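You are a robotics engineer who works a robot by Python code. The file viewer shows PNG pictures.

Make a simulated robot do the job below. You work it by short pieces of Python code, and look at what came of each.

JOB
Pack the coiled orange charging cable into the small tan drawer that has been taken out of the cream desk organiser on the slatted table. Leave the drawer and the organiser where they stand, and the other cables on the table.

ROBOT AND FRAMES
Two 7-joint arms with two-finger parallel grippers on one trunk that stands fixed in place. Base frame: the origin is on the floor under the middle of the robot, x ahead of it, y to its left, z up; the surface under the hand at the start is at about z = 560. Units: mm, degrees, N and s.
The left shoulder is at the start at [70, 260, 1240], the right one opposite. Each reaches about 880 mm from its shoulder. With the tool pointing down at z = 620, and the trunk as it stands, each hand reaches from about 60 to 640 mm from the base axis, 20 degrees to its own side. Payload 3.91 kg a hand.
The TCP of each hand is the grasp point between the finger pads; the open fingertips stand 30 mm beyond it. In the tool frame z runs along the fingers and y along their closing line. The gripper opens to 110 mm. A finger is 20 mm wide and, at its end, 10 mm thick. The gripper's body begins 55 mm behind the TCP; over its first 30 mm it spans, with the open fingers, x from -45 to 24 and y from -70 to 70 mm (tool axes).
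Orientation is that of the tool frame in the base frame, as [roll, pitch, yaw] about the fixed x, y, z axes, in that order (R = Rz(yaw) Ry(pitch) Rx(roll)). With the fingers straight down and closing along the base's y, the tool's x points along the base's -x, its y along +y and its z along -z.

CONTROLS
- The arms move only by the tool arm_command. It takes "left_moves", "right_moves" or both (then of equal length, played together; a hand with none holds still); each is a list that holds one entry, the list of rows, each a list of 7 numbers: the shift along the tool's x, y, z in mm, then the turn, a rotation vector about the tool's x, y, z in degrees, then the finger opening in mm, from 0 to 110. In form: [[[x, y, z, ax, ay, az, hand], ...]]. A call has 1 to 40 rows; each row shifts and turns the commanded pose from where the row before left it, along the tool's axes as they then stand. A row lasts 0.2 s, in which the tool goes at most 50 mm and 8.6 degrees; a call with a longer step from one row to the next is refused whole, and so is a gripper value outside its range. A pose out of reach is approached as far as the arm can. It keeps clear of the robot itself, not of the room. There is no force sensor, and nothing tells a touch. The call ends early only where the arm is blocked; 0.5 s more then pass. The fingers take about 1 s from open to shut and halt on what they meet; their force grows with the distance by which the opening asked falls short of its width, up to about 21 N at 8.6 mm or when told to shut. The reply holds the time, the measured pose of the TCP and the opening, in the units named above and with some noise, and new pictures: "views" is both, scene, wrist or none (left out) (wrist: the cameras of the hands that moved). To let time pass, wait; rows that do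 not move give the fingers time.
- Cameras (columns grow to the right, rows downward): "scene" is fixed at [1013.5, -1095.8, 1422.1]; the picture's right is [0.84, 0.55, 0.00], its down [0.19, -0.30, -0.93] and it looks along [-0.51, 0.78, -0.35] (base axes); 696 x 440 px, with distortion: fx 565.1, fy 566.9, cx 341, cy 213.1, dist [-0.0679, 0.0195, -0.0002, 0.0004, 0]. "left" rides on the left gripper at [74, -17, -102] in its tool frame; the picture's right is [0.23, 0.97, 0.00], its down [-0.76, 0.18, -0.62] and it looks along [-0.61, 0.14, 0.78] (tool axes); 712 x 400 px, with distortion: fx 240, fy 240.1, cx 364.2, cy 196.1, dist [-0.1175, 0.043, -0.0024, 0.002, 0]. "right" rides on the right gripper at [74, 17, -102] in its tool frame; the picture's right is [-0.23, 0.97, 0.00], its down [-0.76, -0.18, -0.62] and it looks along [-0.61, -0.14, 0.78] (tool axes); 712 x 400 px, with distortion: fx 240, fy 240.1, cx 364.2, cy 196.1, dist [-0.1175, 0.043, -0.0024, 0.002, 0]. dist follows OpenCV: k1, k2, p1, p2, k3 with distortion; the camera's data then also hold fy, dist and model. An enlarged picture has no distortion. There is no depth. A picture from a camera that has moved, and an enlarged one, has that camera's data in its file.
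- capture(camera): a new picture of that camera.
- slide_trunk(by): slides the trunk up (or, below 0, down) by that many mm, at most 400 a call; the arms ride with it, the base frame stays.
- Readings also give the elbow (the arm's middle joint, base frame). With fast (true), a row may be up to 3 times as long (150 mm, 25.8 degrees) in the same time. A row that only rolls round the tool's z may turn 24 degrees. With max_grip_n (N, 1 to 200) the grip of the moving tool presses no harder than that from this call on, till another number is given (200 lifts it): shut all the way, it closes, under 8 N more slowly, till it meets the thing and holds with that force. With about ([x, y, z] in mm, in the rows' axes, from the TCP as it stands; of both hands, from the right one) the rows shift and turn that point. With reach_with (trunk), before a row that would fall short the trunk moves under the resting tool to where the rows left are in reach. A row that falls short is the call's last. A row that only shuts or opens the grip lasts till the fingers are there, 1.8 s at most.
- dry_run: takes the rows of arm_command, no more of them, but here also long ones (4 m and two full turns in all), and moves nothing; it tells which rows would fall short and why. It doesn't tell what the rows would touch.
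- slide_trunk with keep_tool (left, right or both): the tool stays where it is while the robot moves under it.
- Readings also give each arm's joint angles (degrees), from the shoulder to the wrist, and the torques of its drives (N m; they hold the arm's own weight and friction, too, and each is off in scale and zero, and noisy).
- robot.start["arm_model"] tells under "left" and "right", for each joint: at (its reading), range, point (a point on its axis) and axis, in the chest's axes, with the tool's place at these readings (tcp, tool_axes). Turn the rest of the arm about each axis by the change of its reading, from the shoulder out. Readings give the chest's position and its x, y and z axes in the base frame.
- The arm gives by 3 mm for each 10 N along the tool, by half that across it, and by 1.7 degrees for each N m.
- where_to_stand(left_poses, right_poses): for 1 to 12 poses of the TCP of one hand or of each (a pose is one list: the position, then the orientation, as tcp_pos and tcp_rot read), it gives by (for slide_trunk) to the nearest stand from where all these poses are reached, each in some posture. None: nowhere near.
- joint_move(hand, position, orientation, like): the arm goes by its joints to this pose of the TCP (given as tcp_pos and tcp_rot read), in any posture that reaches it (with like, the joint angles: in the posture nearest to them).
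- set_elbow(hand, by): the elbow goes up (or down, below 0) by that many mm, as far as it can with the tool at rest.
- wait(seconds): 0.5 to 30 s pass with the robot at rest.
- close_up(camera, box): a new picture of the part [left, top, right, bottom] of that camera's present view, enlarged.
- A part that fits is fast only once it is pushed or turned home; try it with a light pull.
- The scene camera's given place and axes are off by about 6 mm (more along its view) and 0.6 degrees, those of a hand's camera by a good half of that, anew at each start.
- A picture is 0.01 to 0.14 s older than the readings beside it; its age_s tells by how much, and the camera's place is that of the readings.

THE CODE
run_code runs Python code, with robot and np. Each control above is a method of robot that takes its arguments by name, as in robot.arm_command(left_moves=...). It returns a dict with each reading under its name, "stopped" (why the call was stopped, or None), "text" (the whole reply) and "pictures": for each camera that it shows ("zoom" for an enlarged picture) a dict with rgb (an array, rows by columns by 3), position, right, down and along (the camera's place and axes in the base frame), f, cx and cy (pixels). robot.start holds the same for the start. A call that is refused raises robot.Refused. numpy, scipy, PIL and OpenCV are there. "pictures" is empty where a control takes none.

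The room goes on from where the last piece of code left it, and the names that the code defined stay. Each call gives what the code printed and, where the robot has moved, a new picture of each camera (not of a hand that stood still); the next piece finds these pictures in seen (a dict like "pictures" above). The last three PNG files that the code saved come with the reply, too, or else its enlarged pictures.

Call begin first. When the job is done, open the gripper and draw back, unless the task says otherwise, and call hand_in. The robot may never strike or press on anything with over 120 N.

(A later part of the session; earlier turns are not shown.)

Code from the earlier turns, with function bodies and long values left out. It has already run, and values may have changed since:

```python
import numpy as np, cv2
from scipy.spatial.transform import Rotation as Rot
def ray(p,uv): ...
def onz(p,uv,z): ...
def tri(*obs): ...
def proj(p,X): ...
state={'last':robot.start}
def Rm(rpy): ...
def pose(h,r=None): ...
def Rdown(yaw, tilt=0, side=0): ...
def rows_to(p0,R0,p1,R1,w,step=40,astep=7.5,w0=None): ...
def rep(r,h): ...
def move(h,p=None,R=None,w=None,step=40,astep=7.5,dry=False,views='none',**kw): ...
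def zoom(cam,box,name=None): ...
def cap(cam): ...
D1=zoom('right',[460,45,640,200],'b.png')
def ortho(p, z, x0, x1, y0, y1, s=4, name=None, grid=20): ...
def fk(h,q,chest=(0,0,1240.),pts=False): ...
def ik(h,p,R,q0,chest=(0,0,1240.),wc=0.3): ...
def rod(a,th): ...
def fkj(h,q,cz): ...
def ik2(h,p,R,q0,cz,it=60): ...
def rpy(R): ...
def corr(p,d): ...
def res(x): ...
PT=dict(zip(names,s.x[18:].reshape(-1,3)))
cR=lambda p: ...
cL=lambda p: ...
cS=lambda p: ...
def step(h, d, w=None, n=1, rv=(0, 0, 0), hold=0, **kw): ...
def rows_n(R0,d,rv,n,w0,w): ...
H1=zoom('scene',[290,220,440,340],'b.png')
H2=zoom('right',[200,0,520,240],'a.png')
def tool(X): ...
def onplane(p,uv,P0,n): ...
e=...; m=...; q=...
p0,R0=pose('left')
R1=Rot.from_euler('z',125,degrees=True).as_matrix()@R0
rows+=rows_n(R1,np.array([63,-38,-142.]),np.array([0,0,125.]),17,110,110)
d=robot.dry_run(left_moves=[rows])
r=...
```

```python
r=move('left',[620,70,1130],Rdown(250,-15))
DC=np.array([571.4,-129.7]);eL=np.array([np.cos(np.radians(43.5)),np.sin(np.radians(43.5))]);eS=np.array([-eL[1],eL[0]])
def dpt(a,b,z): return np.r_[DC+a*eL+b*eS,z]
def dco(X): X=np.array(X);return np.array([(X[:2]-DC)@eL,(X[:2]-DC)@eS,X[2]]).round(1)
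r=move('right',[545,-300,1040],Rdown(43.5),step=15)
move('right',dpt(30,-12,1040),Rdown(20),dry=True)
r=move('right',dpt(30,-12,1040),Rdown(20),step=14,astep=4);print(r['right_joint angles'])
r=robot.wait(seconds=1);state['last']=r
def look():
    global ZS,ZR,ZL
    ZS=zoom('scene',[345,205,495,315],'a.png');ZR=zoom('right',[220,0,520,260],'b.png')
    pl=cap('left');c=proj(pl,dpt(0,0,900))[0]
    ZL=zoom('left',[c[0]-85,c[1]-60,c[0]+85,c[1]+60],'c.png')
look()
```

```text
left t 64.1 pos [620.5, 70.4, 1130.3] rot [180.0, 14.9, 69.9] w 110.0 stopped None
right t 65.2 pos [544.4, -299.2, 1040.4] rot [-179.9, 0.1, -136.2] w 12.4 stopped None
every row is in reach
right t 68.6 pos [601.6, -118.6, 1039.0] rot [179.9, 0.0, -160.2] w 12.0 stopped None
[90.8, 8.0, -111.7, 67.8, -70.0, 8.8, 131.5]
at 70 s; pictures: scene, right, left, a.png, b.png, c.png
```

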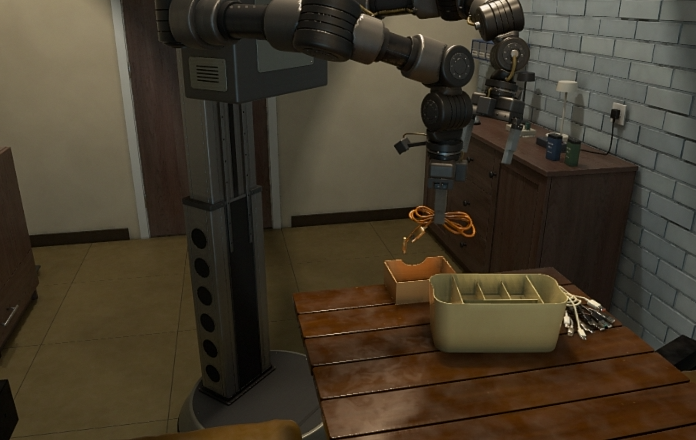

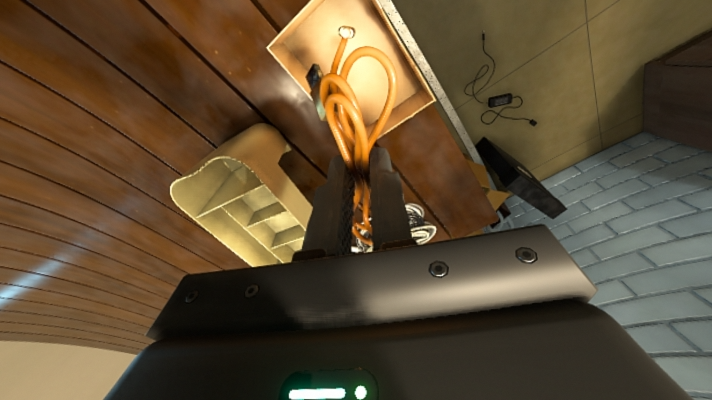

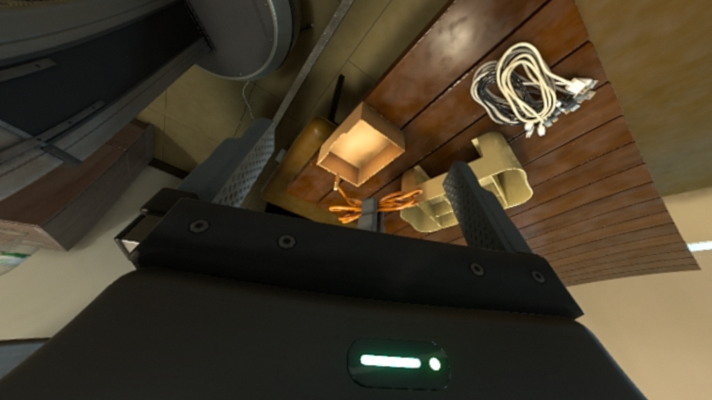

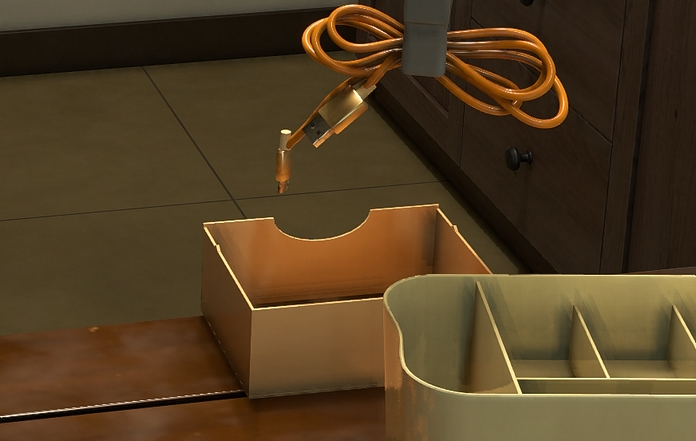

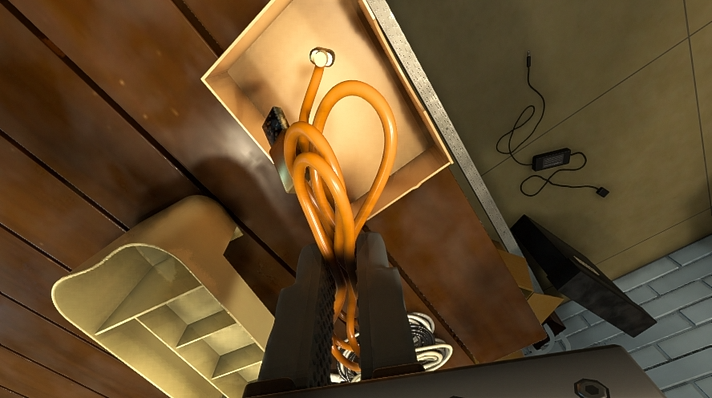

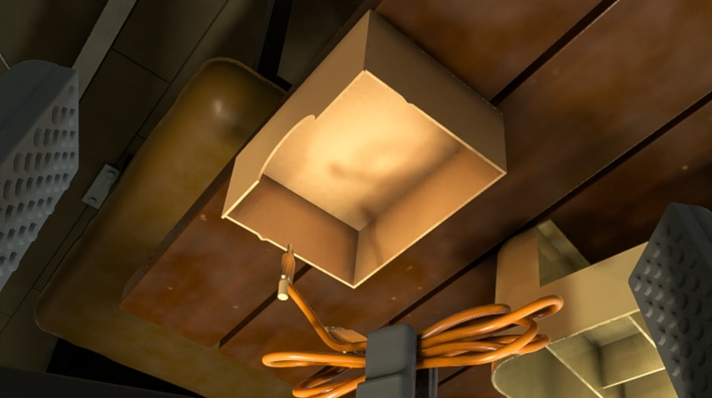

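```python
p0,R0=pose('right')
for n,o in [('C relief',[(cS(ZS),(286,131)),(cR(ZR),(319,57)),(cL(ZL),(283,297))]),
            ('C tip',[(cS(ZS),(281,192)),(cL(ZL),(290,245))]),
            ('big loop tip',[(cS(ZS),(303,42)),(cR(ZR),(352,82)),(cL(ZL),(263,360))]),
            ('right outer',[(cS(ZS),(568,105)),(cL(ZL),(563,303))]),
            ('right 2',[(cS(ZS),(555,72)),(cL(ZL),(549,342))]),
            ('A tip',[(cS(ZS),(311,138)),(cR(ZR),(272,112))]),
            ('bl',[(cS(ZS),(252,308)),(cR(ZR),(202,78)),(cL(ZL),(354,289))]),
            ('fr',[(cS(ZS),(437,205)),(cR(ZR),(454,163)),(cL(ZL),(365,69))]),
           ]:
    X,e=tri(*o);print(n,X,e,'tool',tool(X),'drawer',dco(X))
print(dco(p0))
```

```text
C relief [ 534.8 -136.4  968.3] [1.0, 1.9, 2.6] tool [68.9  5.6 70.6] drawer [-31.2  20.3 968.3]
C tip [ 532.5 -134.2  932.9] [0.9, 0.9] tool [ 70.3   8.4 106. ] drawer [-31.3  23.5 932.9]
big loop tip [ 536.1 -123.7 1014.7] [1.7, 3.0, 4.1] tool [63.4 17.3 24.3] drawer [ -21.5   28.7 1014.7]
right outer [ 669.8 -103.5 1001.9] [1.7, 1.7] tool [-69.3  -9.   37. ] drawer [  89.4  -48.7 1001.9]
right 2 [ 663.1 -107.5 1019.3] [1.9, 1.9] tool [-61.6 -10.5  19.6] drawer [  81.8  -47.  1019.3]
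A tip [ 558.2 -155.4  976.4] [1.0, 1.0] tool [ 53.3 -20.1  62.4] drawer [-27.3  -9.6 976.4]
bl [ 555.8 -208.   904.6] [1.2, 1.6, 2.5] tool [ 73.4 -69.1 134.1] drawer [-65.2 -46.1 904.6]
fr [584.7 -48.1 905. ] [0.5, 2.0, 2.0] tool [ -8.   71.6 134.2] drawer [ 65.8  50.  905. ]
[  29.5  -12.7 1038.9]
at 70 s; pictures: none, as the robot has not moved
```

```python
r=move('right',dpt(22,-8,1030),Rdown(26,-14),step=10,astep=3)
r=move('right',dpt(22,-8,975),Rdown(26,-14),step=7);print(r['right_joint angles'])
def look():
    global ZS,ZR,ZL
    ZS=zoom('scene',[360,225,485,315],'a.png');ZR=zoom('right',[200,0,540,260],'b.png')
    pl=cap('left');c=proj(pl,dpt(0,0,900))[0]
    ZL=zoom('left',[c[0]-70,c[1]-50,c[0]+70,c[1]+50],'c.png')
look()
```

```text
right t 71.6 pos [593.5, -120.6, 1030.4] rot [179.7, 13.8, -154.3] w 11.9 stopped None
right t 73.7 pos [592.8, -120.2, 976.6] rot [-179.7, 13.6, -153.6] w 11.9 stopped None
[83.3, 15.8, -111.3, 80.9, -55.7, -11.5, 128.1]
at 74 s; pictures: scene, right, a.png, b.png, c.png
```

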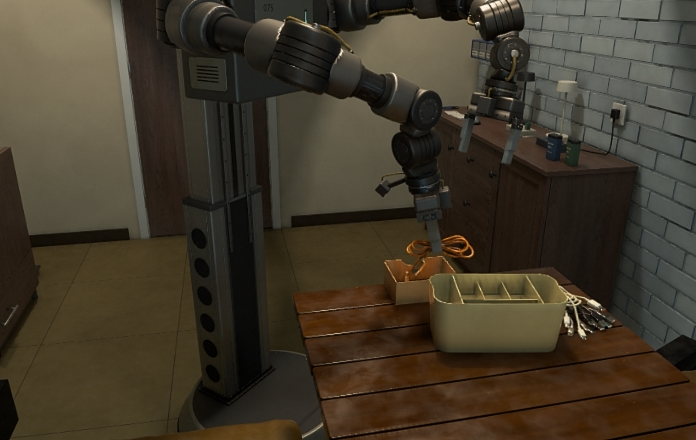

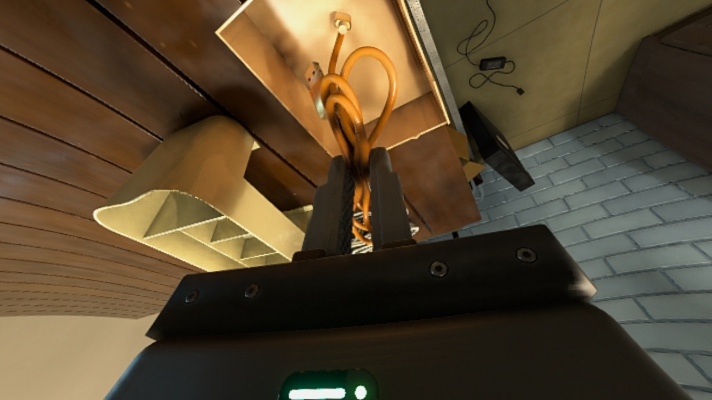

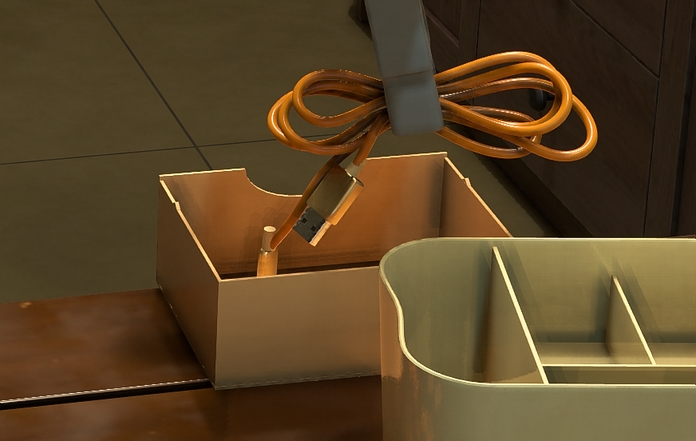

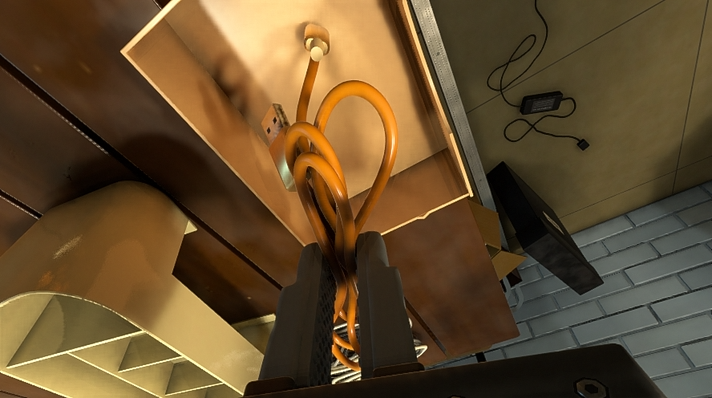

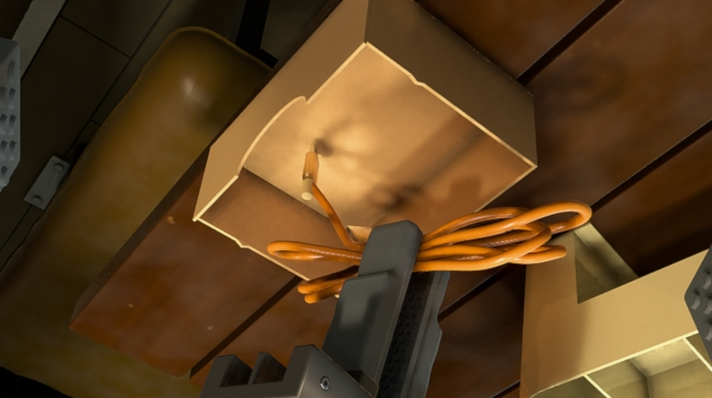

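```python
r=move('right',dpt(22,-8,966),Rdown(26,-14),step=4)
r=move('right',dpt(4,-3,944),Rdown(26,-14),step=4);print(dco(pose('right')[0]))
look()
```

```text
right t 75.2 pos [592.3, -119.5, 965.0] rot [-179.8, 14.3, -154.1] w 11.9 stopped None
right t 77.2 pos [576.6, -129.9, 944.8] rot [179.6, 13.9, -154.2] w 11.9 stopped None
[  3.6  -3.7 944.8]
at 77 s; pictures: scene, right, a.png, b.png, c.png
```

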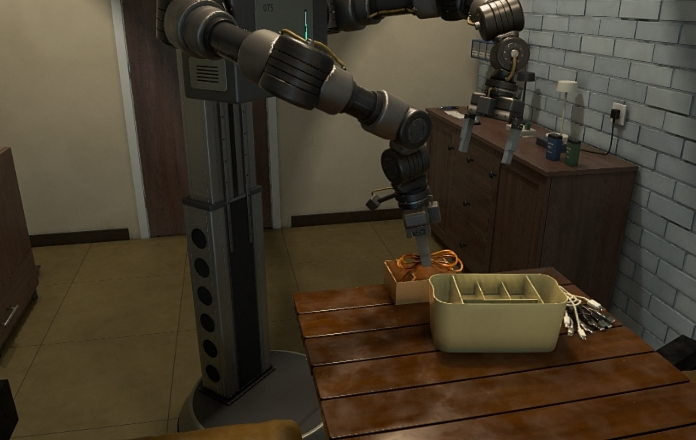

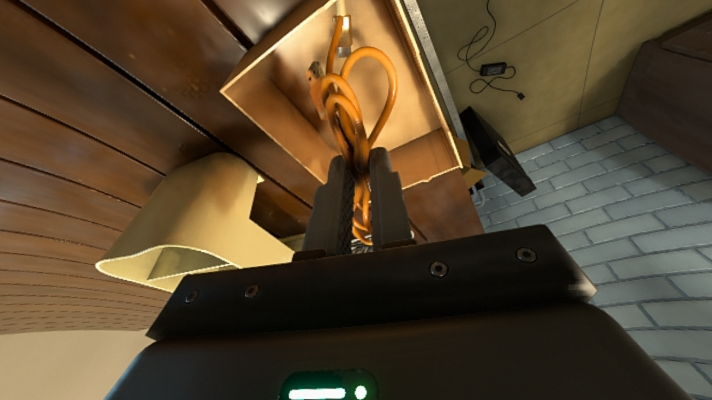

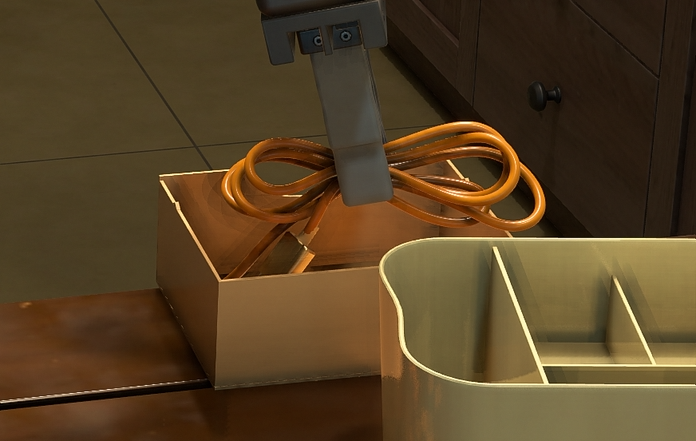

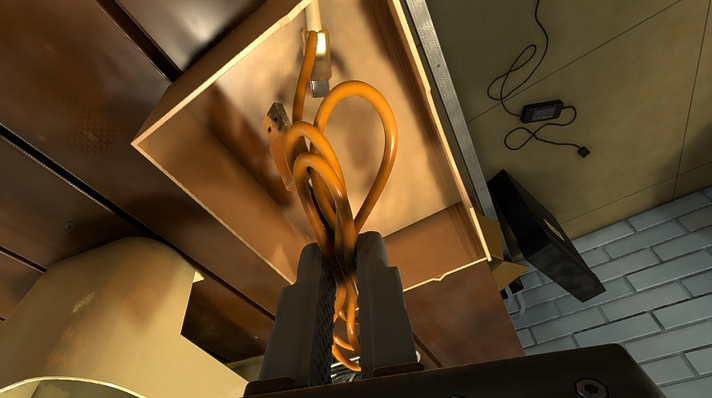

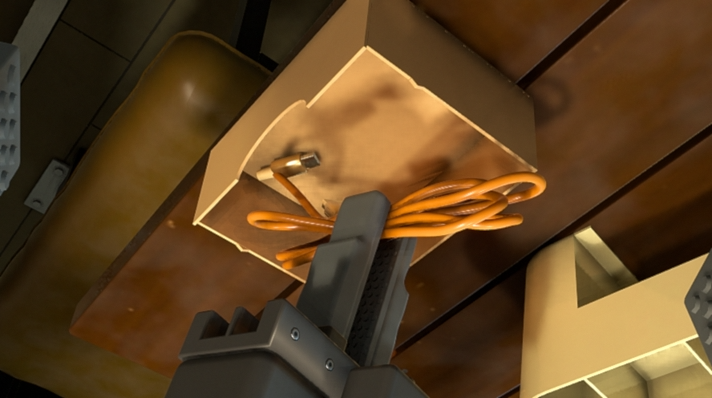

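```python
p0,R0=pose('right')
for n,o in [('big loop tip',[(cS(ZS),(221,185)),(cR(ZR),(352,82)),(cL(ZL),(247,218))]),
            ('right outer',[(cS(ZS),(545,205)),(cL(ZL),(547,183))]),
            ('right outer side',[(cS(ZS),(520,231)),(cL(ZL),(535,199))]),
            ('right 2',[(cS(ZS),(520,170)),(cL(ZL),(523,219))]),
            ('C hinge',[(cR(ZR),(313,34)),(cL(ZL),(274,174))]),
            ('bl',[(cS(ZS),(219,280)),(cR(ZR),(132,143))]),
            ('br',[(cL(ZL),(538,169)),(cR(ZR),(0,0))][:1]*1+[(cR(D1),(346,369))]),
            ('fr',[(cS(ZS),(446,153)),(cR(ZR),(491,259)),(cL(ZL),(366,46))]),
           ]:
    X,e=tri(*o);print(n,X,e,'tool',tool(X),'drawer',dco(X))
```

```text
big loop tip [ 518.2 -136.5  907.5] [1.2, 3.4, 4.1] tool [62.8 19.3 23. ] drawer [-43.3  31.7 907.5]
right outer [ 652.7 -107.8  922. ] [1.5, 1.5] tool [-70.4 -13.5  40.8] drawer [ 74.  -40.1 922. ]
right outer side [ 648.3 -123.   915.3] [1.7, 1.7] tool [-58.5 -25.3  44.7] drawer [ 60.4 -48.1 915.3]
right 2 [ 642.5 -112.6  937.3] [1.6, 1.6] tool [-63.1 -13.3  23.3] drawer [ 63.3 -36.5 937.3]
C hinge [ 520.5 -149.2  863.8] [2.2, 2.2] tool [76.6  6.6 64.5] drawer [-50.3  20.9 863.8]
bl [ 556.6 -207.6  903.2] [0.1, 0.1] tool [ 60.3 -61.4  27.5] drawer [-64.4 -46.3 903.2]
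br [ 650.2 -118.4  904.3] [2.2, 2.2] tool [-59.5 -22.1  56.3] drawer [ 64.9 -46.  904.3]
fr [584.2 -49.1 904.5] [1.3, 1.2, 1.7] tool [-31.1  69.1  49.7] drawer [ 64.8  49.7 904.5]
at 77 s; pictures: none, as the robot has not moved
```

```python
r=move('right',dpt(-10,1,941),Rdown(29,-14),step=3,astep=1.5)
r=move('right',dpt(-8,1,926),Rdown(29,-9),step=3,astep=1.5);print(dco(pose('right')[0]))
look()
```

```text
right t 78.5 pos [563.2, -135.5, 940.3] rot [-179.7, 13.9, -150.8] w 11.9 stopped None
right t 79.9 pos [563.0, -134.1, 927.3] rot [179.8, 9.1, -151.0] w 11.9 stopped None
[ -9.1   2.6 927.3]
at 80 s; pictures: scene, right, a.png, b.png, c.png
```

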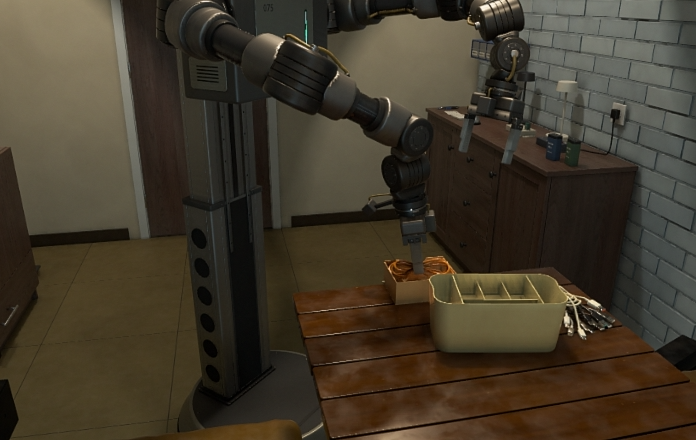

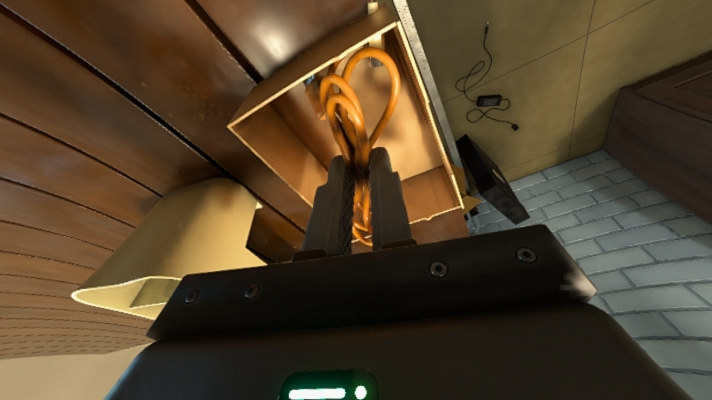

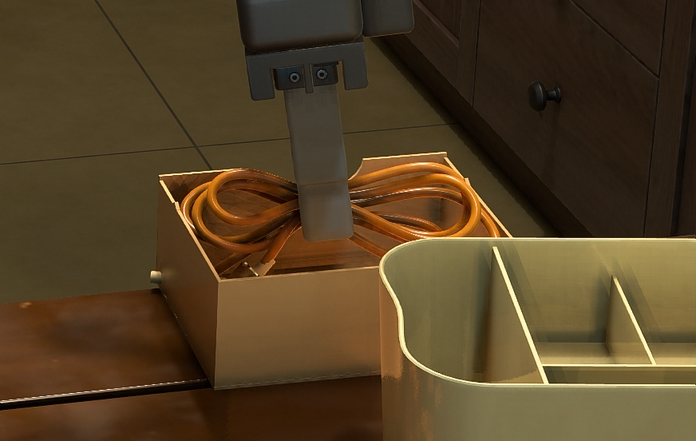

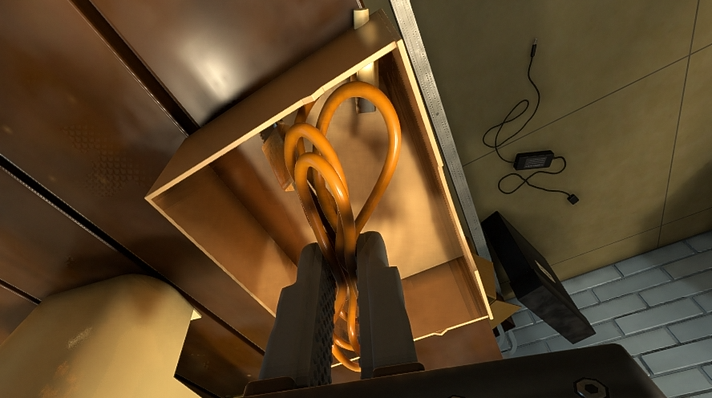

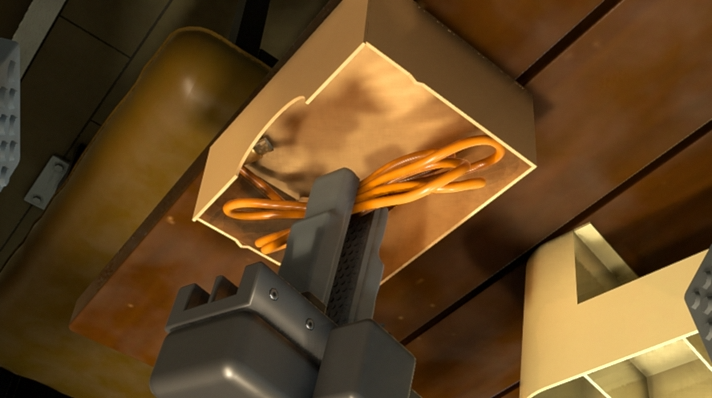

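```python
r=move('right',dpt(-9,1,941),Rdown(29,-14),step=4,astep=1.5)
r=move('right',dpt(4,-3,950),Rdown(26,-14),step=4,astep=1.5)
r=move('right',dpt(4,0,982),Rdown(26,-14),step=5,astep=1.5)
r=move('right',dpt(2,13,982),Rdown(26,-14),step=3,astep=1.5)
r=robot.wait(seconds=1.5);state['last']=r
look()
```

```text
right t 81.2 pos [566.5, -134.3, 940.6] rot [-179.7, 14.0, -150.8] w 11.9 stopped None
right t 82.4 pos [576.1, -130.5, 948.3] rot [180.0, 13.9, -154.2] w 11.9 stopped None
right t 84.3 pos [575.0, -125.8, 983.3] rot [180.0, 13.9, -154.1] w 11.9 stopped None
right t 85.7 pos [563.1, -119.6, 981.8] rot [180.0, 13.9, -154.2] w 11.9 stopped None
at 87 s; pictures: scene, right, a.png, b.png, c.png
```

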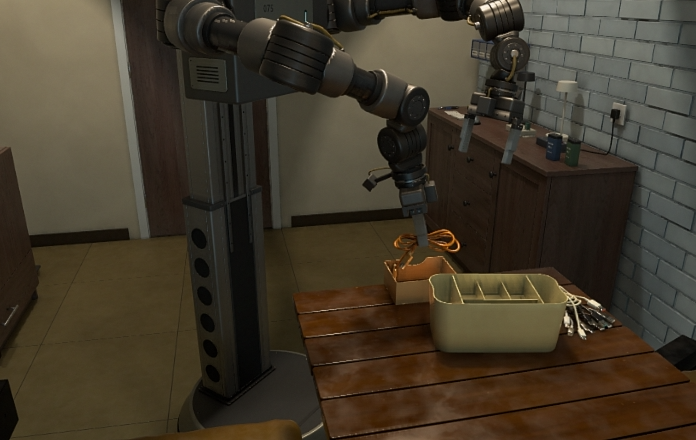

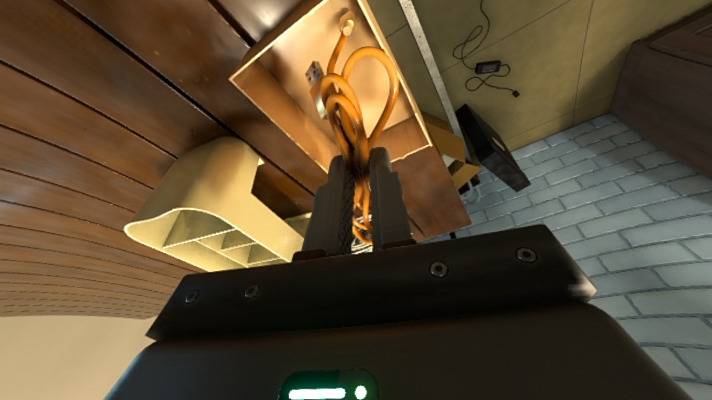

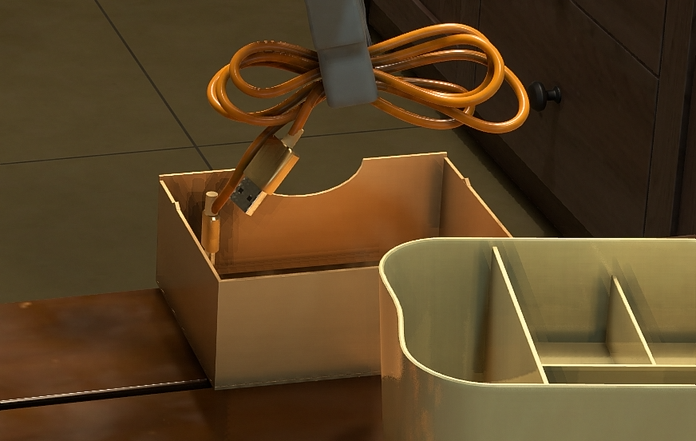

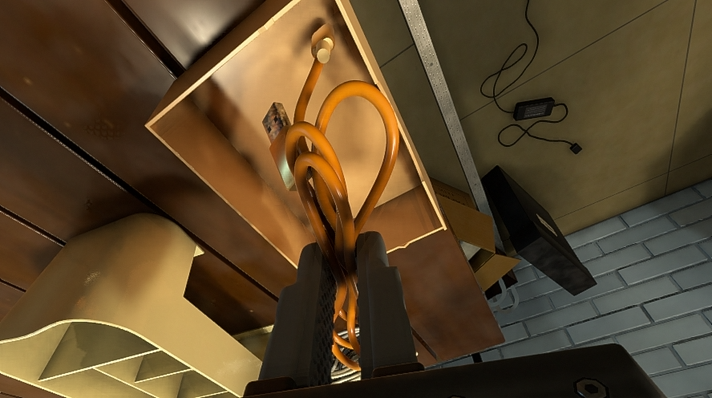

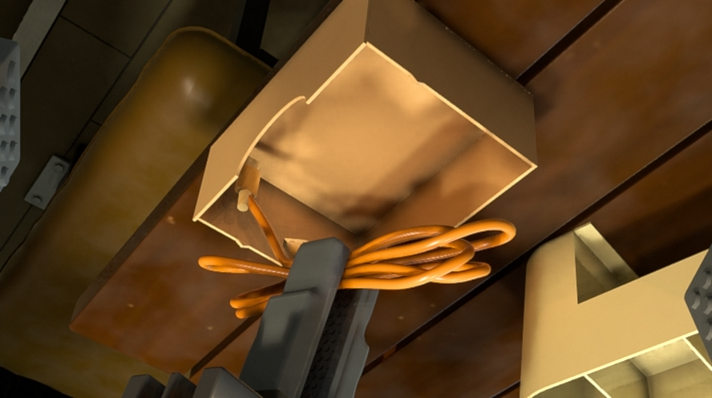

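```python
X,e=tri((cS(ZS),(211,194)),(cR(ZR),(324,56)),(cL(ZL),(242,207)));print('relief top',dco(X),e)
r=move('right',dpt(1,13,966),Rdown(26,-14),step=4)
r=move('right',dpt(8,-2,958),Rdown(26,-14),step=3)
r=move('right',dpt(11,-9,945),Rdown(26,-14),step=3);print(dco(pose('right')[0]))
look()
```

```text
relief top [-47.   35.1 901.6] [1.5, 1.9, 2.4]
right t 88.4 pos [563.8, -120.0, 966.2] rot [179.9, 14.3, -154.0] w 11.9 stopped None
right t 90.0 pos [578.7, -124.3, 957.4] rot [180.0, 13.8, -154.0] w 11.9 stopped None
right t 91.3 pos [585.0, -129.5, 945.9] rot [179.9, 14.2, -154.0] w 11.9 stopped None
[ 10.   -9.2 945.9]
at 91 s; pictures: scene, right, a.png, b.png, c.png
```

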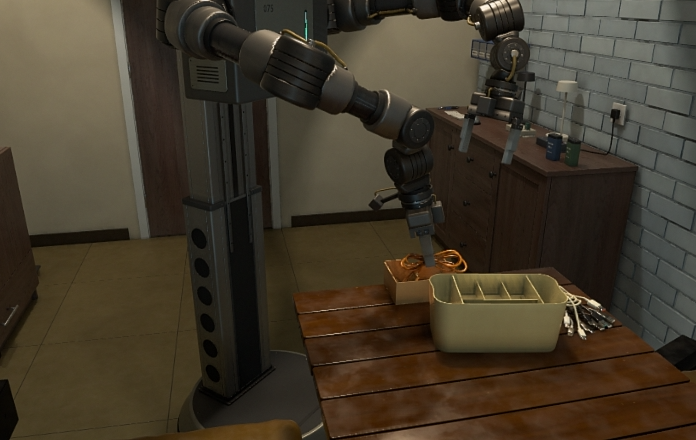

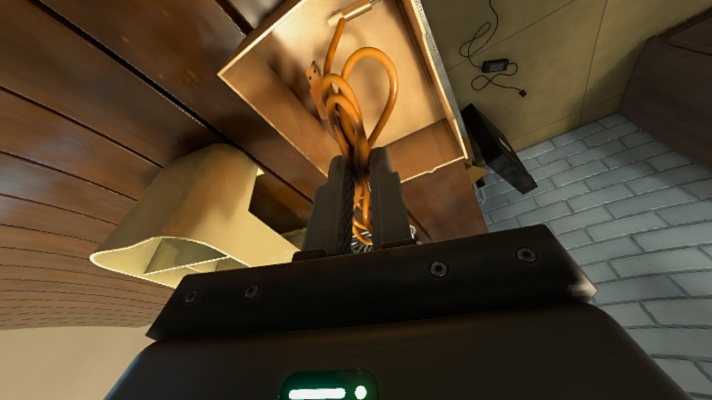

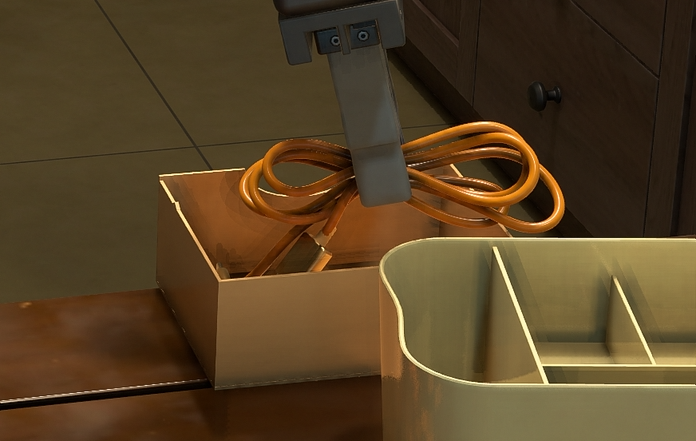

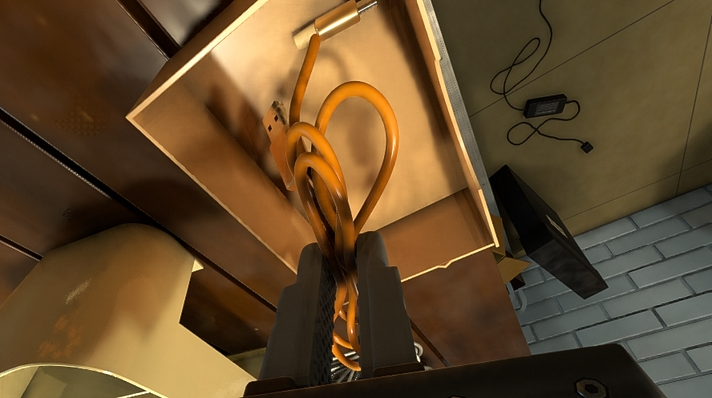

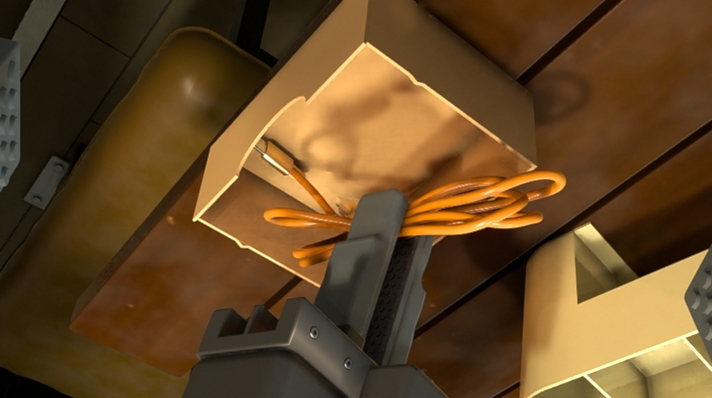

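```python
r=move('right',dpt(-9,-1,942),Rdown(29,-14),step=3,astep=1.5)
r=move('right',dpt(-7,1,924),Rdown(29,-8),step=3,astep=1.5);print(dco(pose('right')[0]))
look()
```

```text
right t 93.3 pos [565.3, -136.9, 942.3] rot [180.0, 14.1, -150.9] w 11.9 stopped None
right t 95.0 pos [565.4, -132.5, 923.4] rot [-180.0, 8.1, -150.9] w 11.9 stopped None
[ -6.3   2.1 923.4]
at 95 s; pictures: scene, right, a.png, b.png, c.png
```

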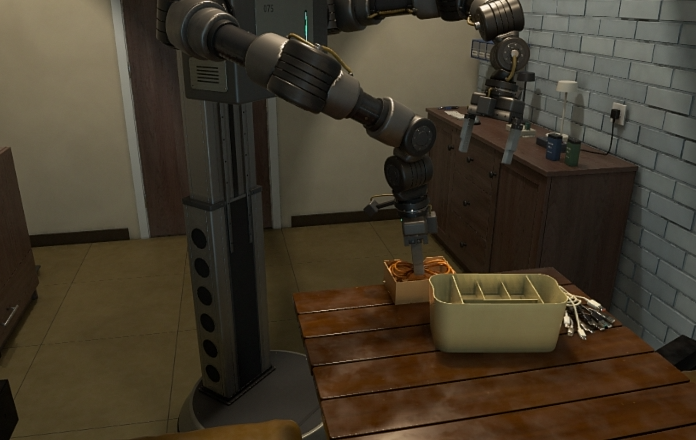

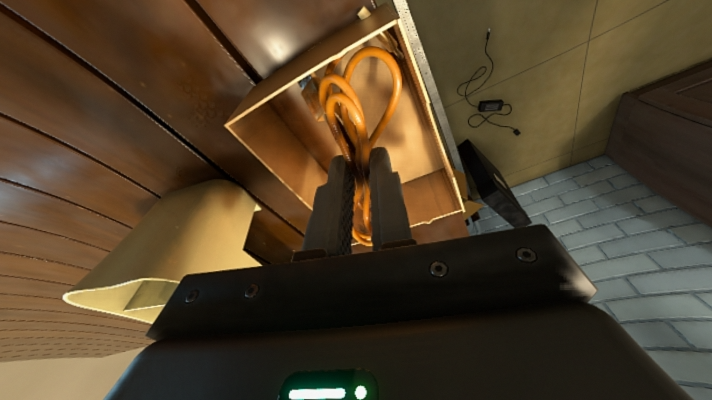

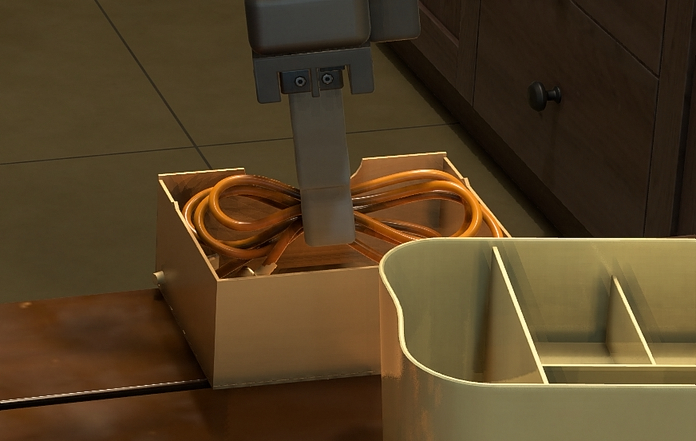

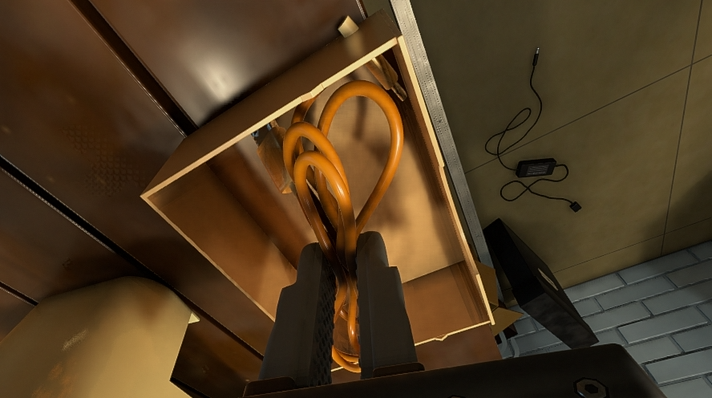

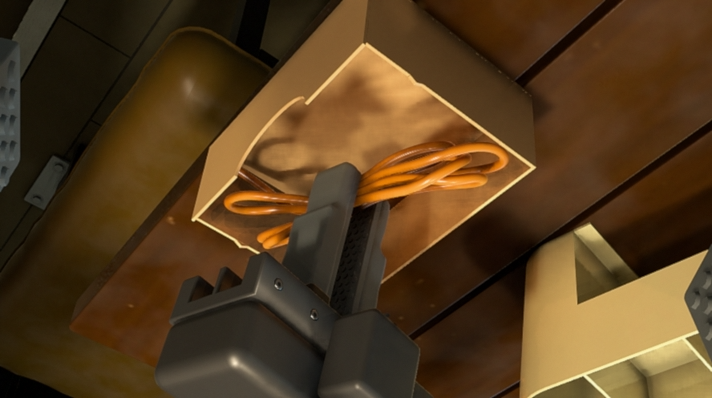

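```python
r=move('right',dpt(-8,1,941),Rdown(29,-14),step=4,astep=1.5)
r=move('right',dpt(4,-3,950),Rdown(26,-14),step=4,astep=1.5)
r=move('right',dpt(4,0,980),Rdown(26,-14),step=5,astep=1.5)
r=move('right',dpt(-13,21,978),Rdown(24,-14),step=3,astep=1.5)
r=robot.wait(seconds=1.5);state['last']=r
look()
```

```text
right t 96.5 pos [564.2, -135.3, 940.5] rot [179.9, 13.6, -151.0] w 11.9 stopped None
right t 98.0 pos [578.2, -129.5, 949.2] rot [179.8, 13.9, -153.8] w 11.9 stopped None
right t 99.8 pos [573.4, -127.3, 982.0] rot [-179.6, 13.9, -154.2] w 11.9 stopped None
right t 102.1 pos [546.5, -122.0, 978.4] rot [179.7, 14.3, -156.1] w 11.9 stopped None
at 104 s; pictures: scene, right, a.png, b.png, c.png
```

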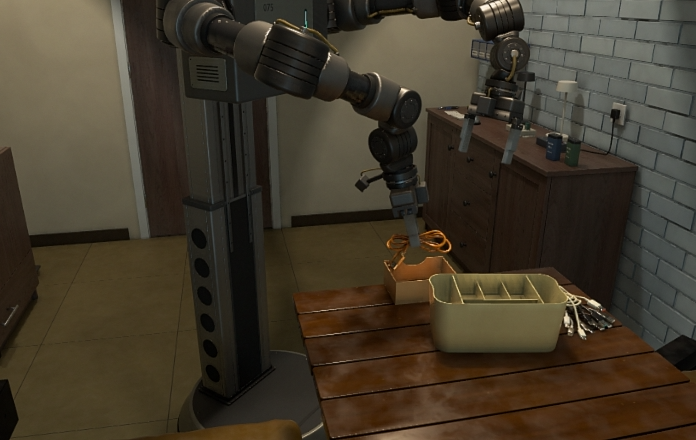

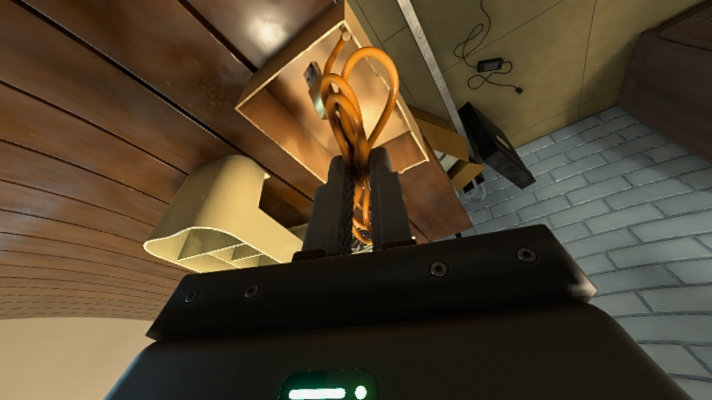

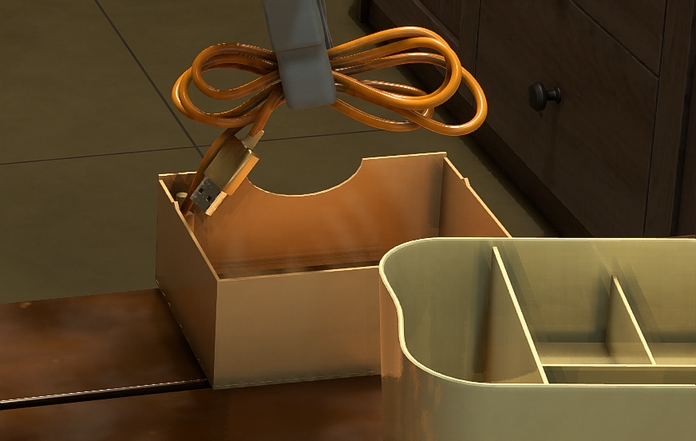

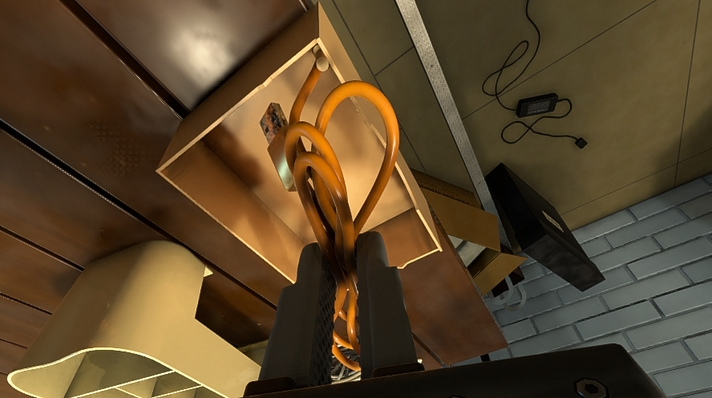

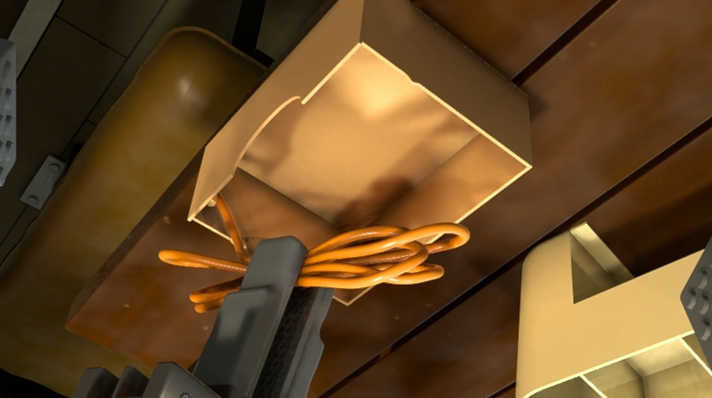

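```python
r=move('right',dpt(-12,19,962),Rdown(24,-14),step=3,astep=1.5)
r=move('right',dpt(-10,5,947),Rdown(26,-14),step=3,astep=1.5)
r=move('right',dpt(-9,1,938),Rdown(28,-13),step=3,astep=1.5)
look()
```

```text
right t 105.2 pos [550.1, -125.0, 960.6] rot [179.8, 14.3, -156.0] w 11.9 stopped None
right t 107.0 pos [560.8, -133.4, 948.5] rot [-180.0, 13.7, -153.9] w 11.9 stopped None
right t 108.3 pos [563.4, -135.9, 937.4] rot [-179.9, 13.2, -152.1] w 11.9 stopped None
at 108 s; pictures: scene, right, a.png, b.png, c.png
```

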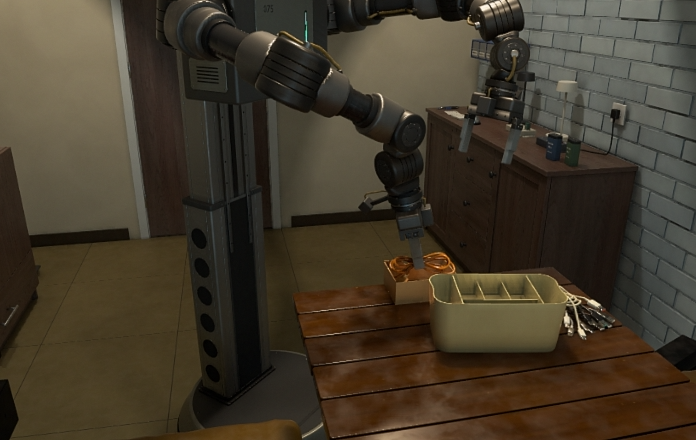

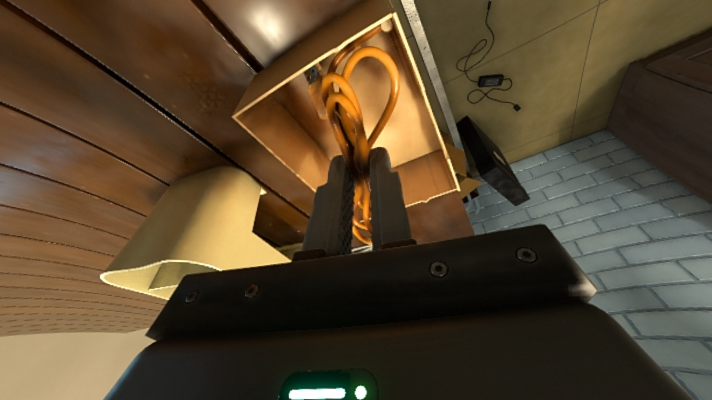

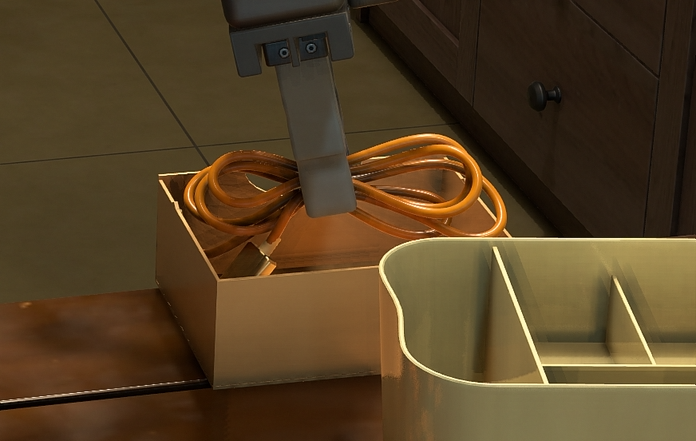

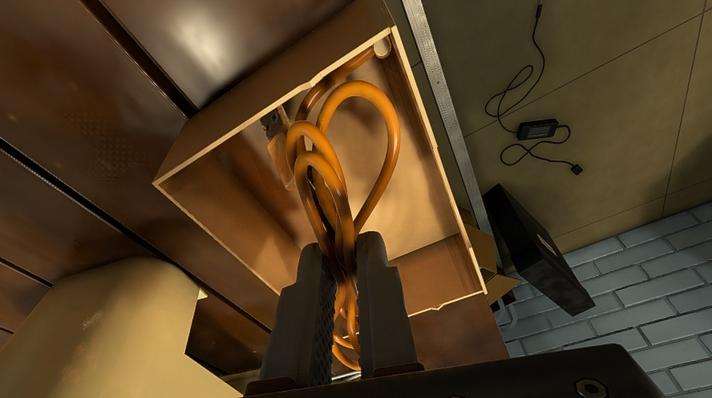

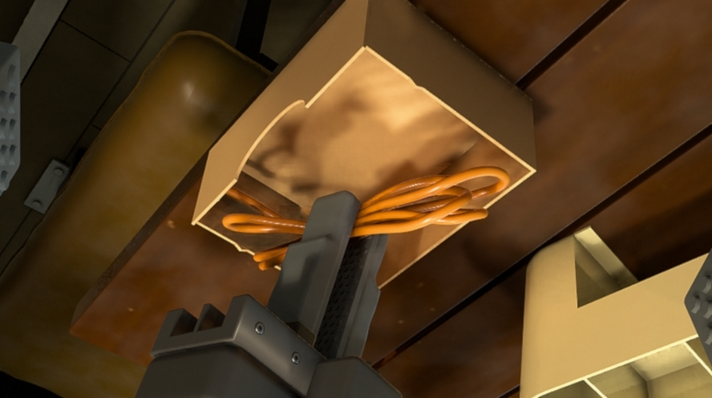

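```python
r=move('right',dpt(-8,1,924),Rdown(29,-8),step=3,astep=1.5)
r=move('right',dpt(-5,0,908),Rdown(29,-3),step=3,astep=1.5);print(r['right_joint torques'])
look()
```

```text
right t 109.7 pos [565.1, -133.9, 923.4] rot [-179.8, 7.7, -151.1] w 11.9 stopped None
right t 111.4 pos [568.2, -132.9, 908.1] rot [179.9, 3.1, -150.9] w 11.9 stopped None
[28.4, -0.83, 7.47, 0.19, 0.02, 0.07, -0.02]
at 111 s; pictures: scene, right, a.png, b.png, c.png
```

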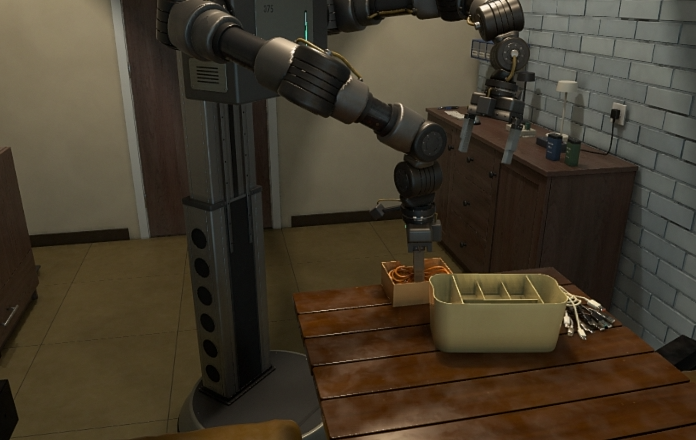

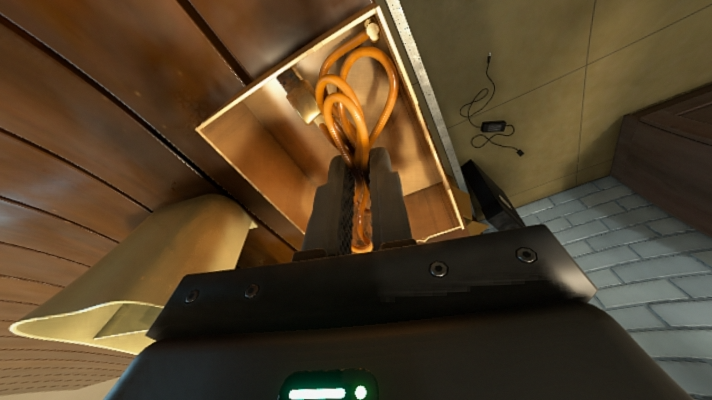

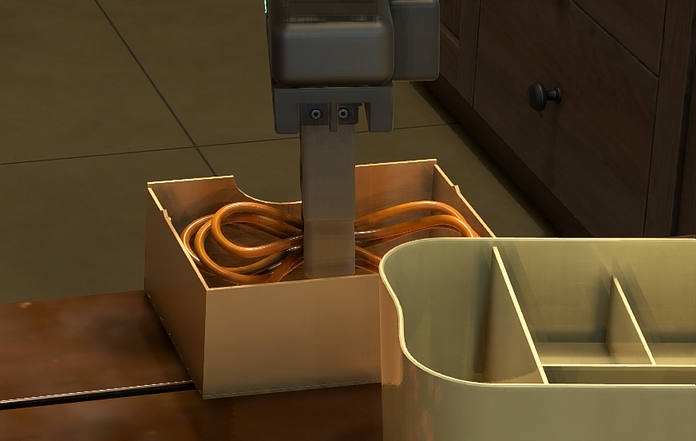

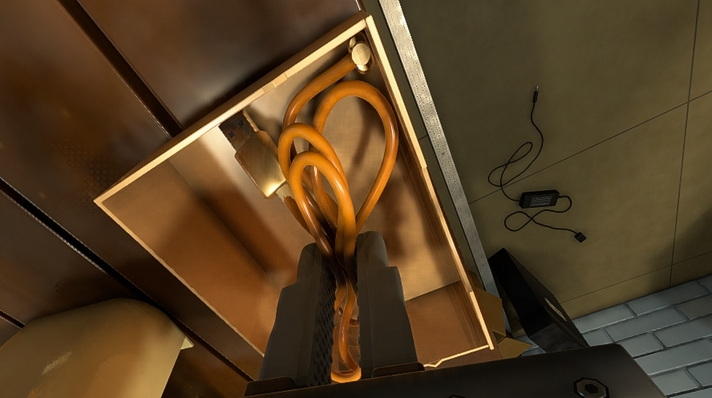

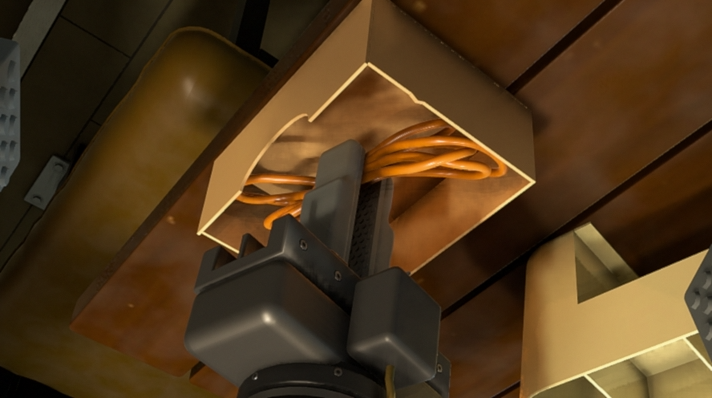

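```python
def corners(d):
    for n,o in d.items():
        X,e=tri(*o);print(n,X,e,'drawer',dco(X),'was',dco(PT[n]))
corners({'bl':[(cS(ZS),(207,290)),(cR(ZR),(94,201))],
         'fl':[(cS(ZS),(147,182)),(cR(ZR),(370,14)),(cL(ZL),(197,234))],
         'fr':[(cS(ZS),(436,159)),(cR(ZR),(494,347)),(cL(ZL),(368,63))]})
print('br',dco(onz(cL(ZL),(535,182),904.2)),'was',dco(PT['br']))
```

```text
bl [ 556.4 -217.5  902.9] [0.0, 0.0] drawer [-71.3 -53.4 902.9] was [-65.2 -48.1 904. ]
fl [ 488.5 -147.9  905.9] [1.0, 1.5, 2.3] drawer [-72.7  43.9 905.9] was [-64.9  48.2 905.9]
fr [583.3 -57.8 905. ] [1.2, 0.7, 1.3] drawer [ 58.1  44.  905. ] was [ 65.4  48.  905.9]
br [ 57.  -49.9 904.2] was [ 64.9 -48.1 904.2]
at 111 s; pictures: none, as the robot has not moved
```

```python
r=move('right',dpt(-1,2,896),Rdown(29,0),step=2.5,astep=1.5);print(r['right_joint torques'])
r=move('right',dpt(2,4,888),Rdown(29,0),step=2.5,astep=1.5);print(r['right_joint torques'])
look()
```

```text
right t 113.1 pos [569.4, -129.3, 896.8] rot [-180.0, 0.3, -151.1] w 11.9 stopped None
[27.86, -0.78, 7.1, -0.21, 0.03, -0.04, -0.02]
right t 114.3 pos [569.1, -124.5, 888.2] rot [-180.0, -0.2, -151.0] w 11.9 stopped None
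[28.03, -1.11, 6.61, -0.49, 0.11, 0.07, -0.02]
at 114 s; pictures: scene, right, a.png, b.png, c.png
```

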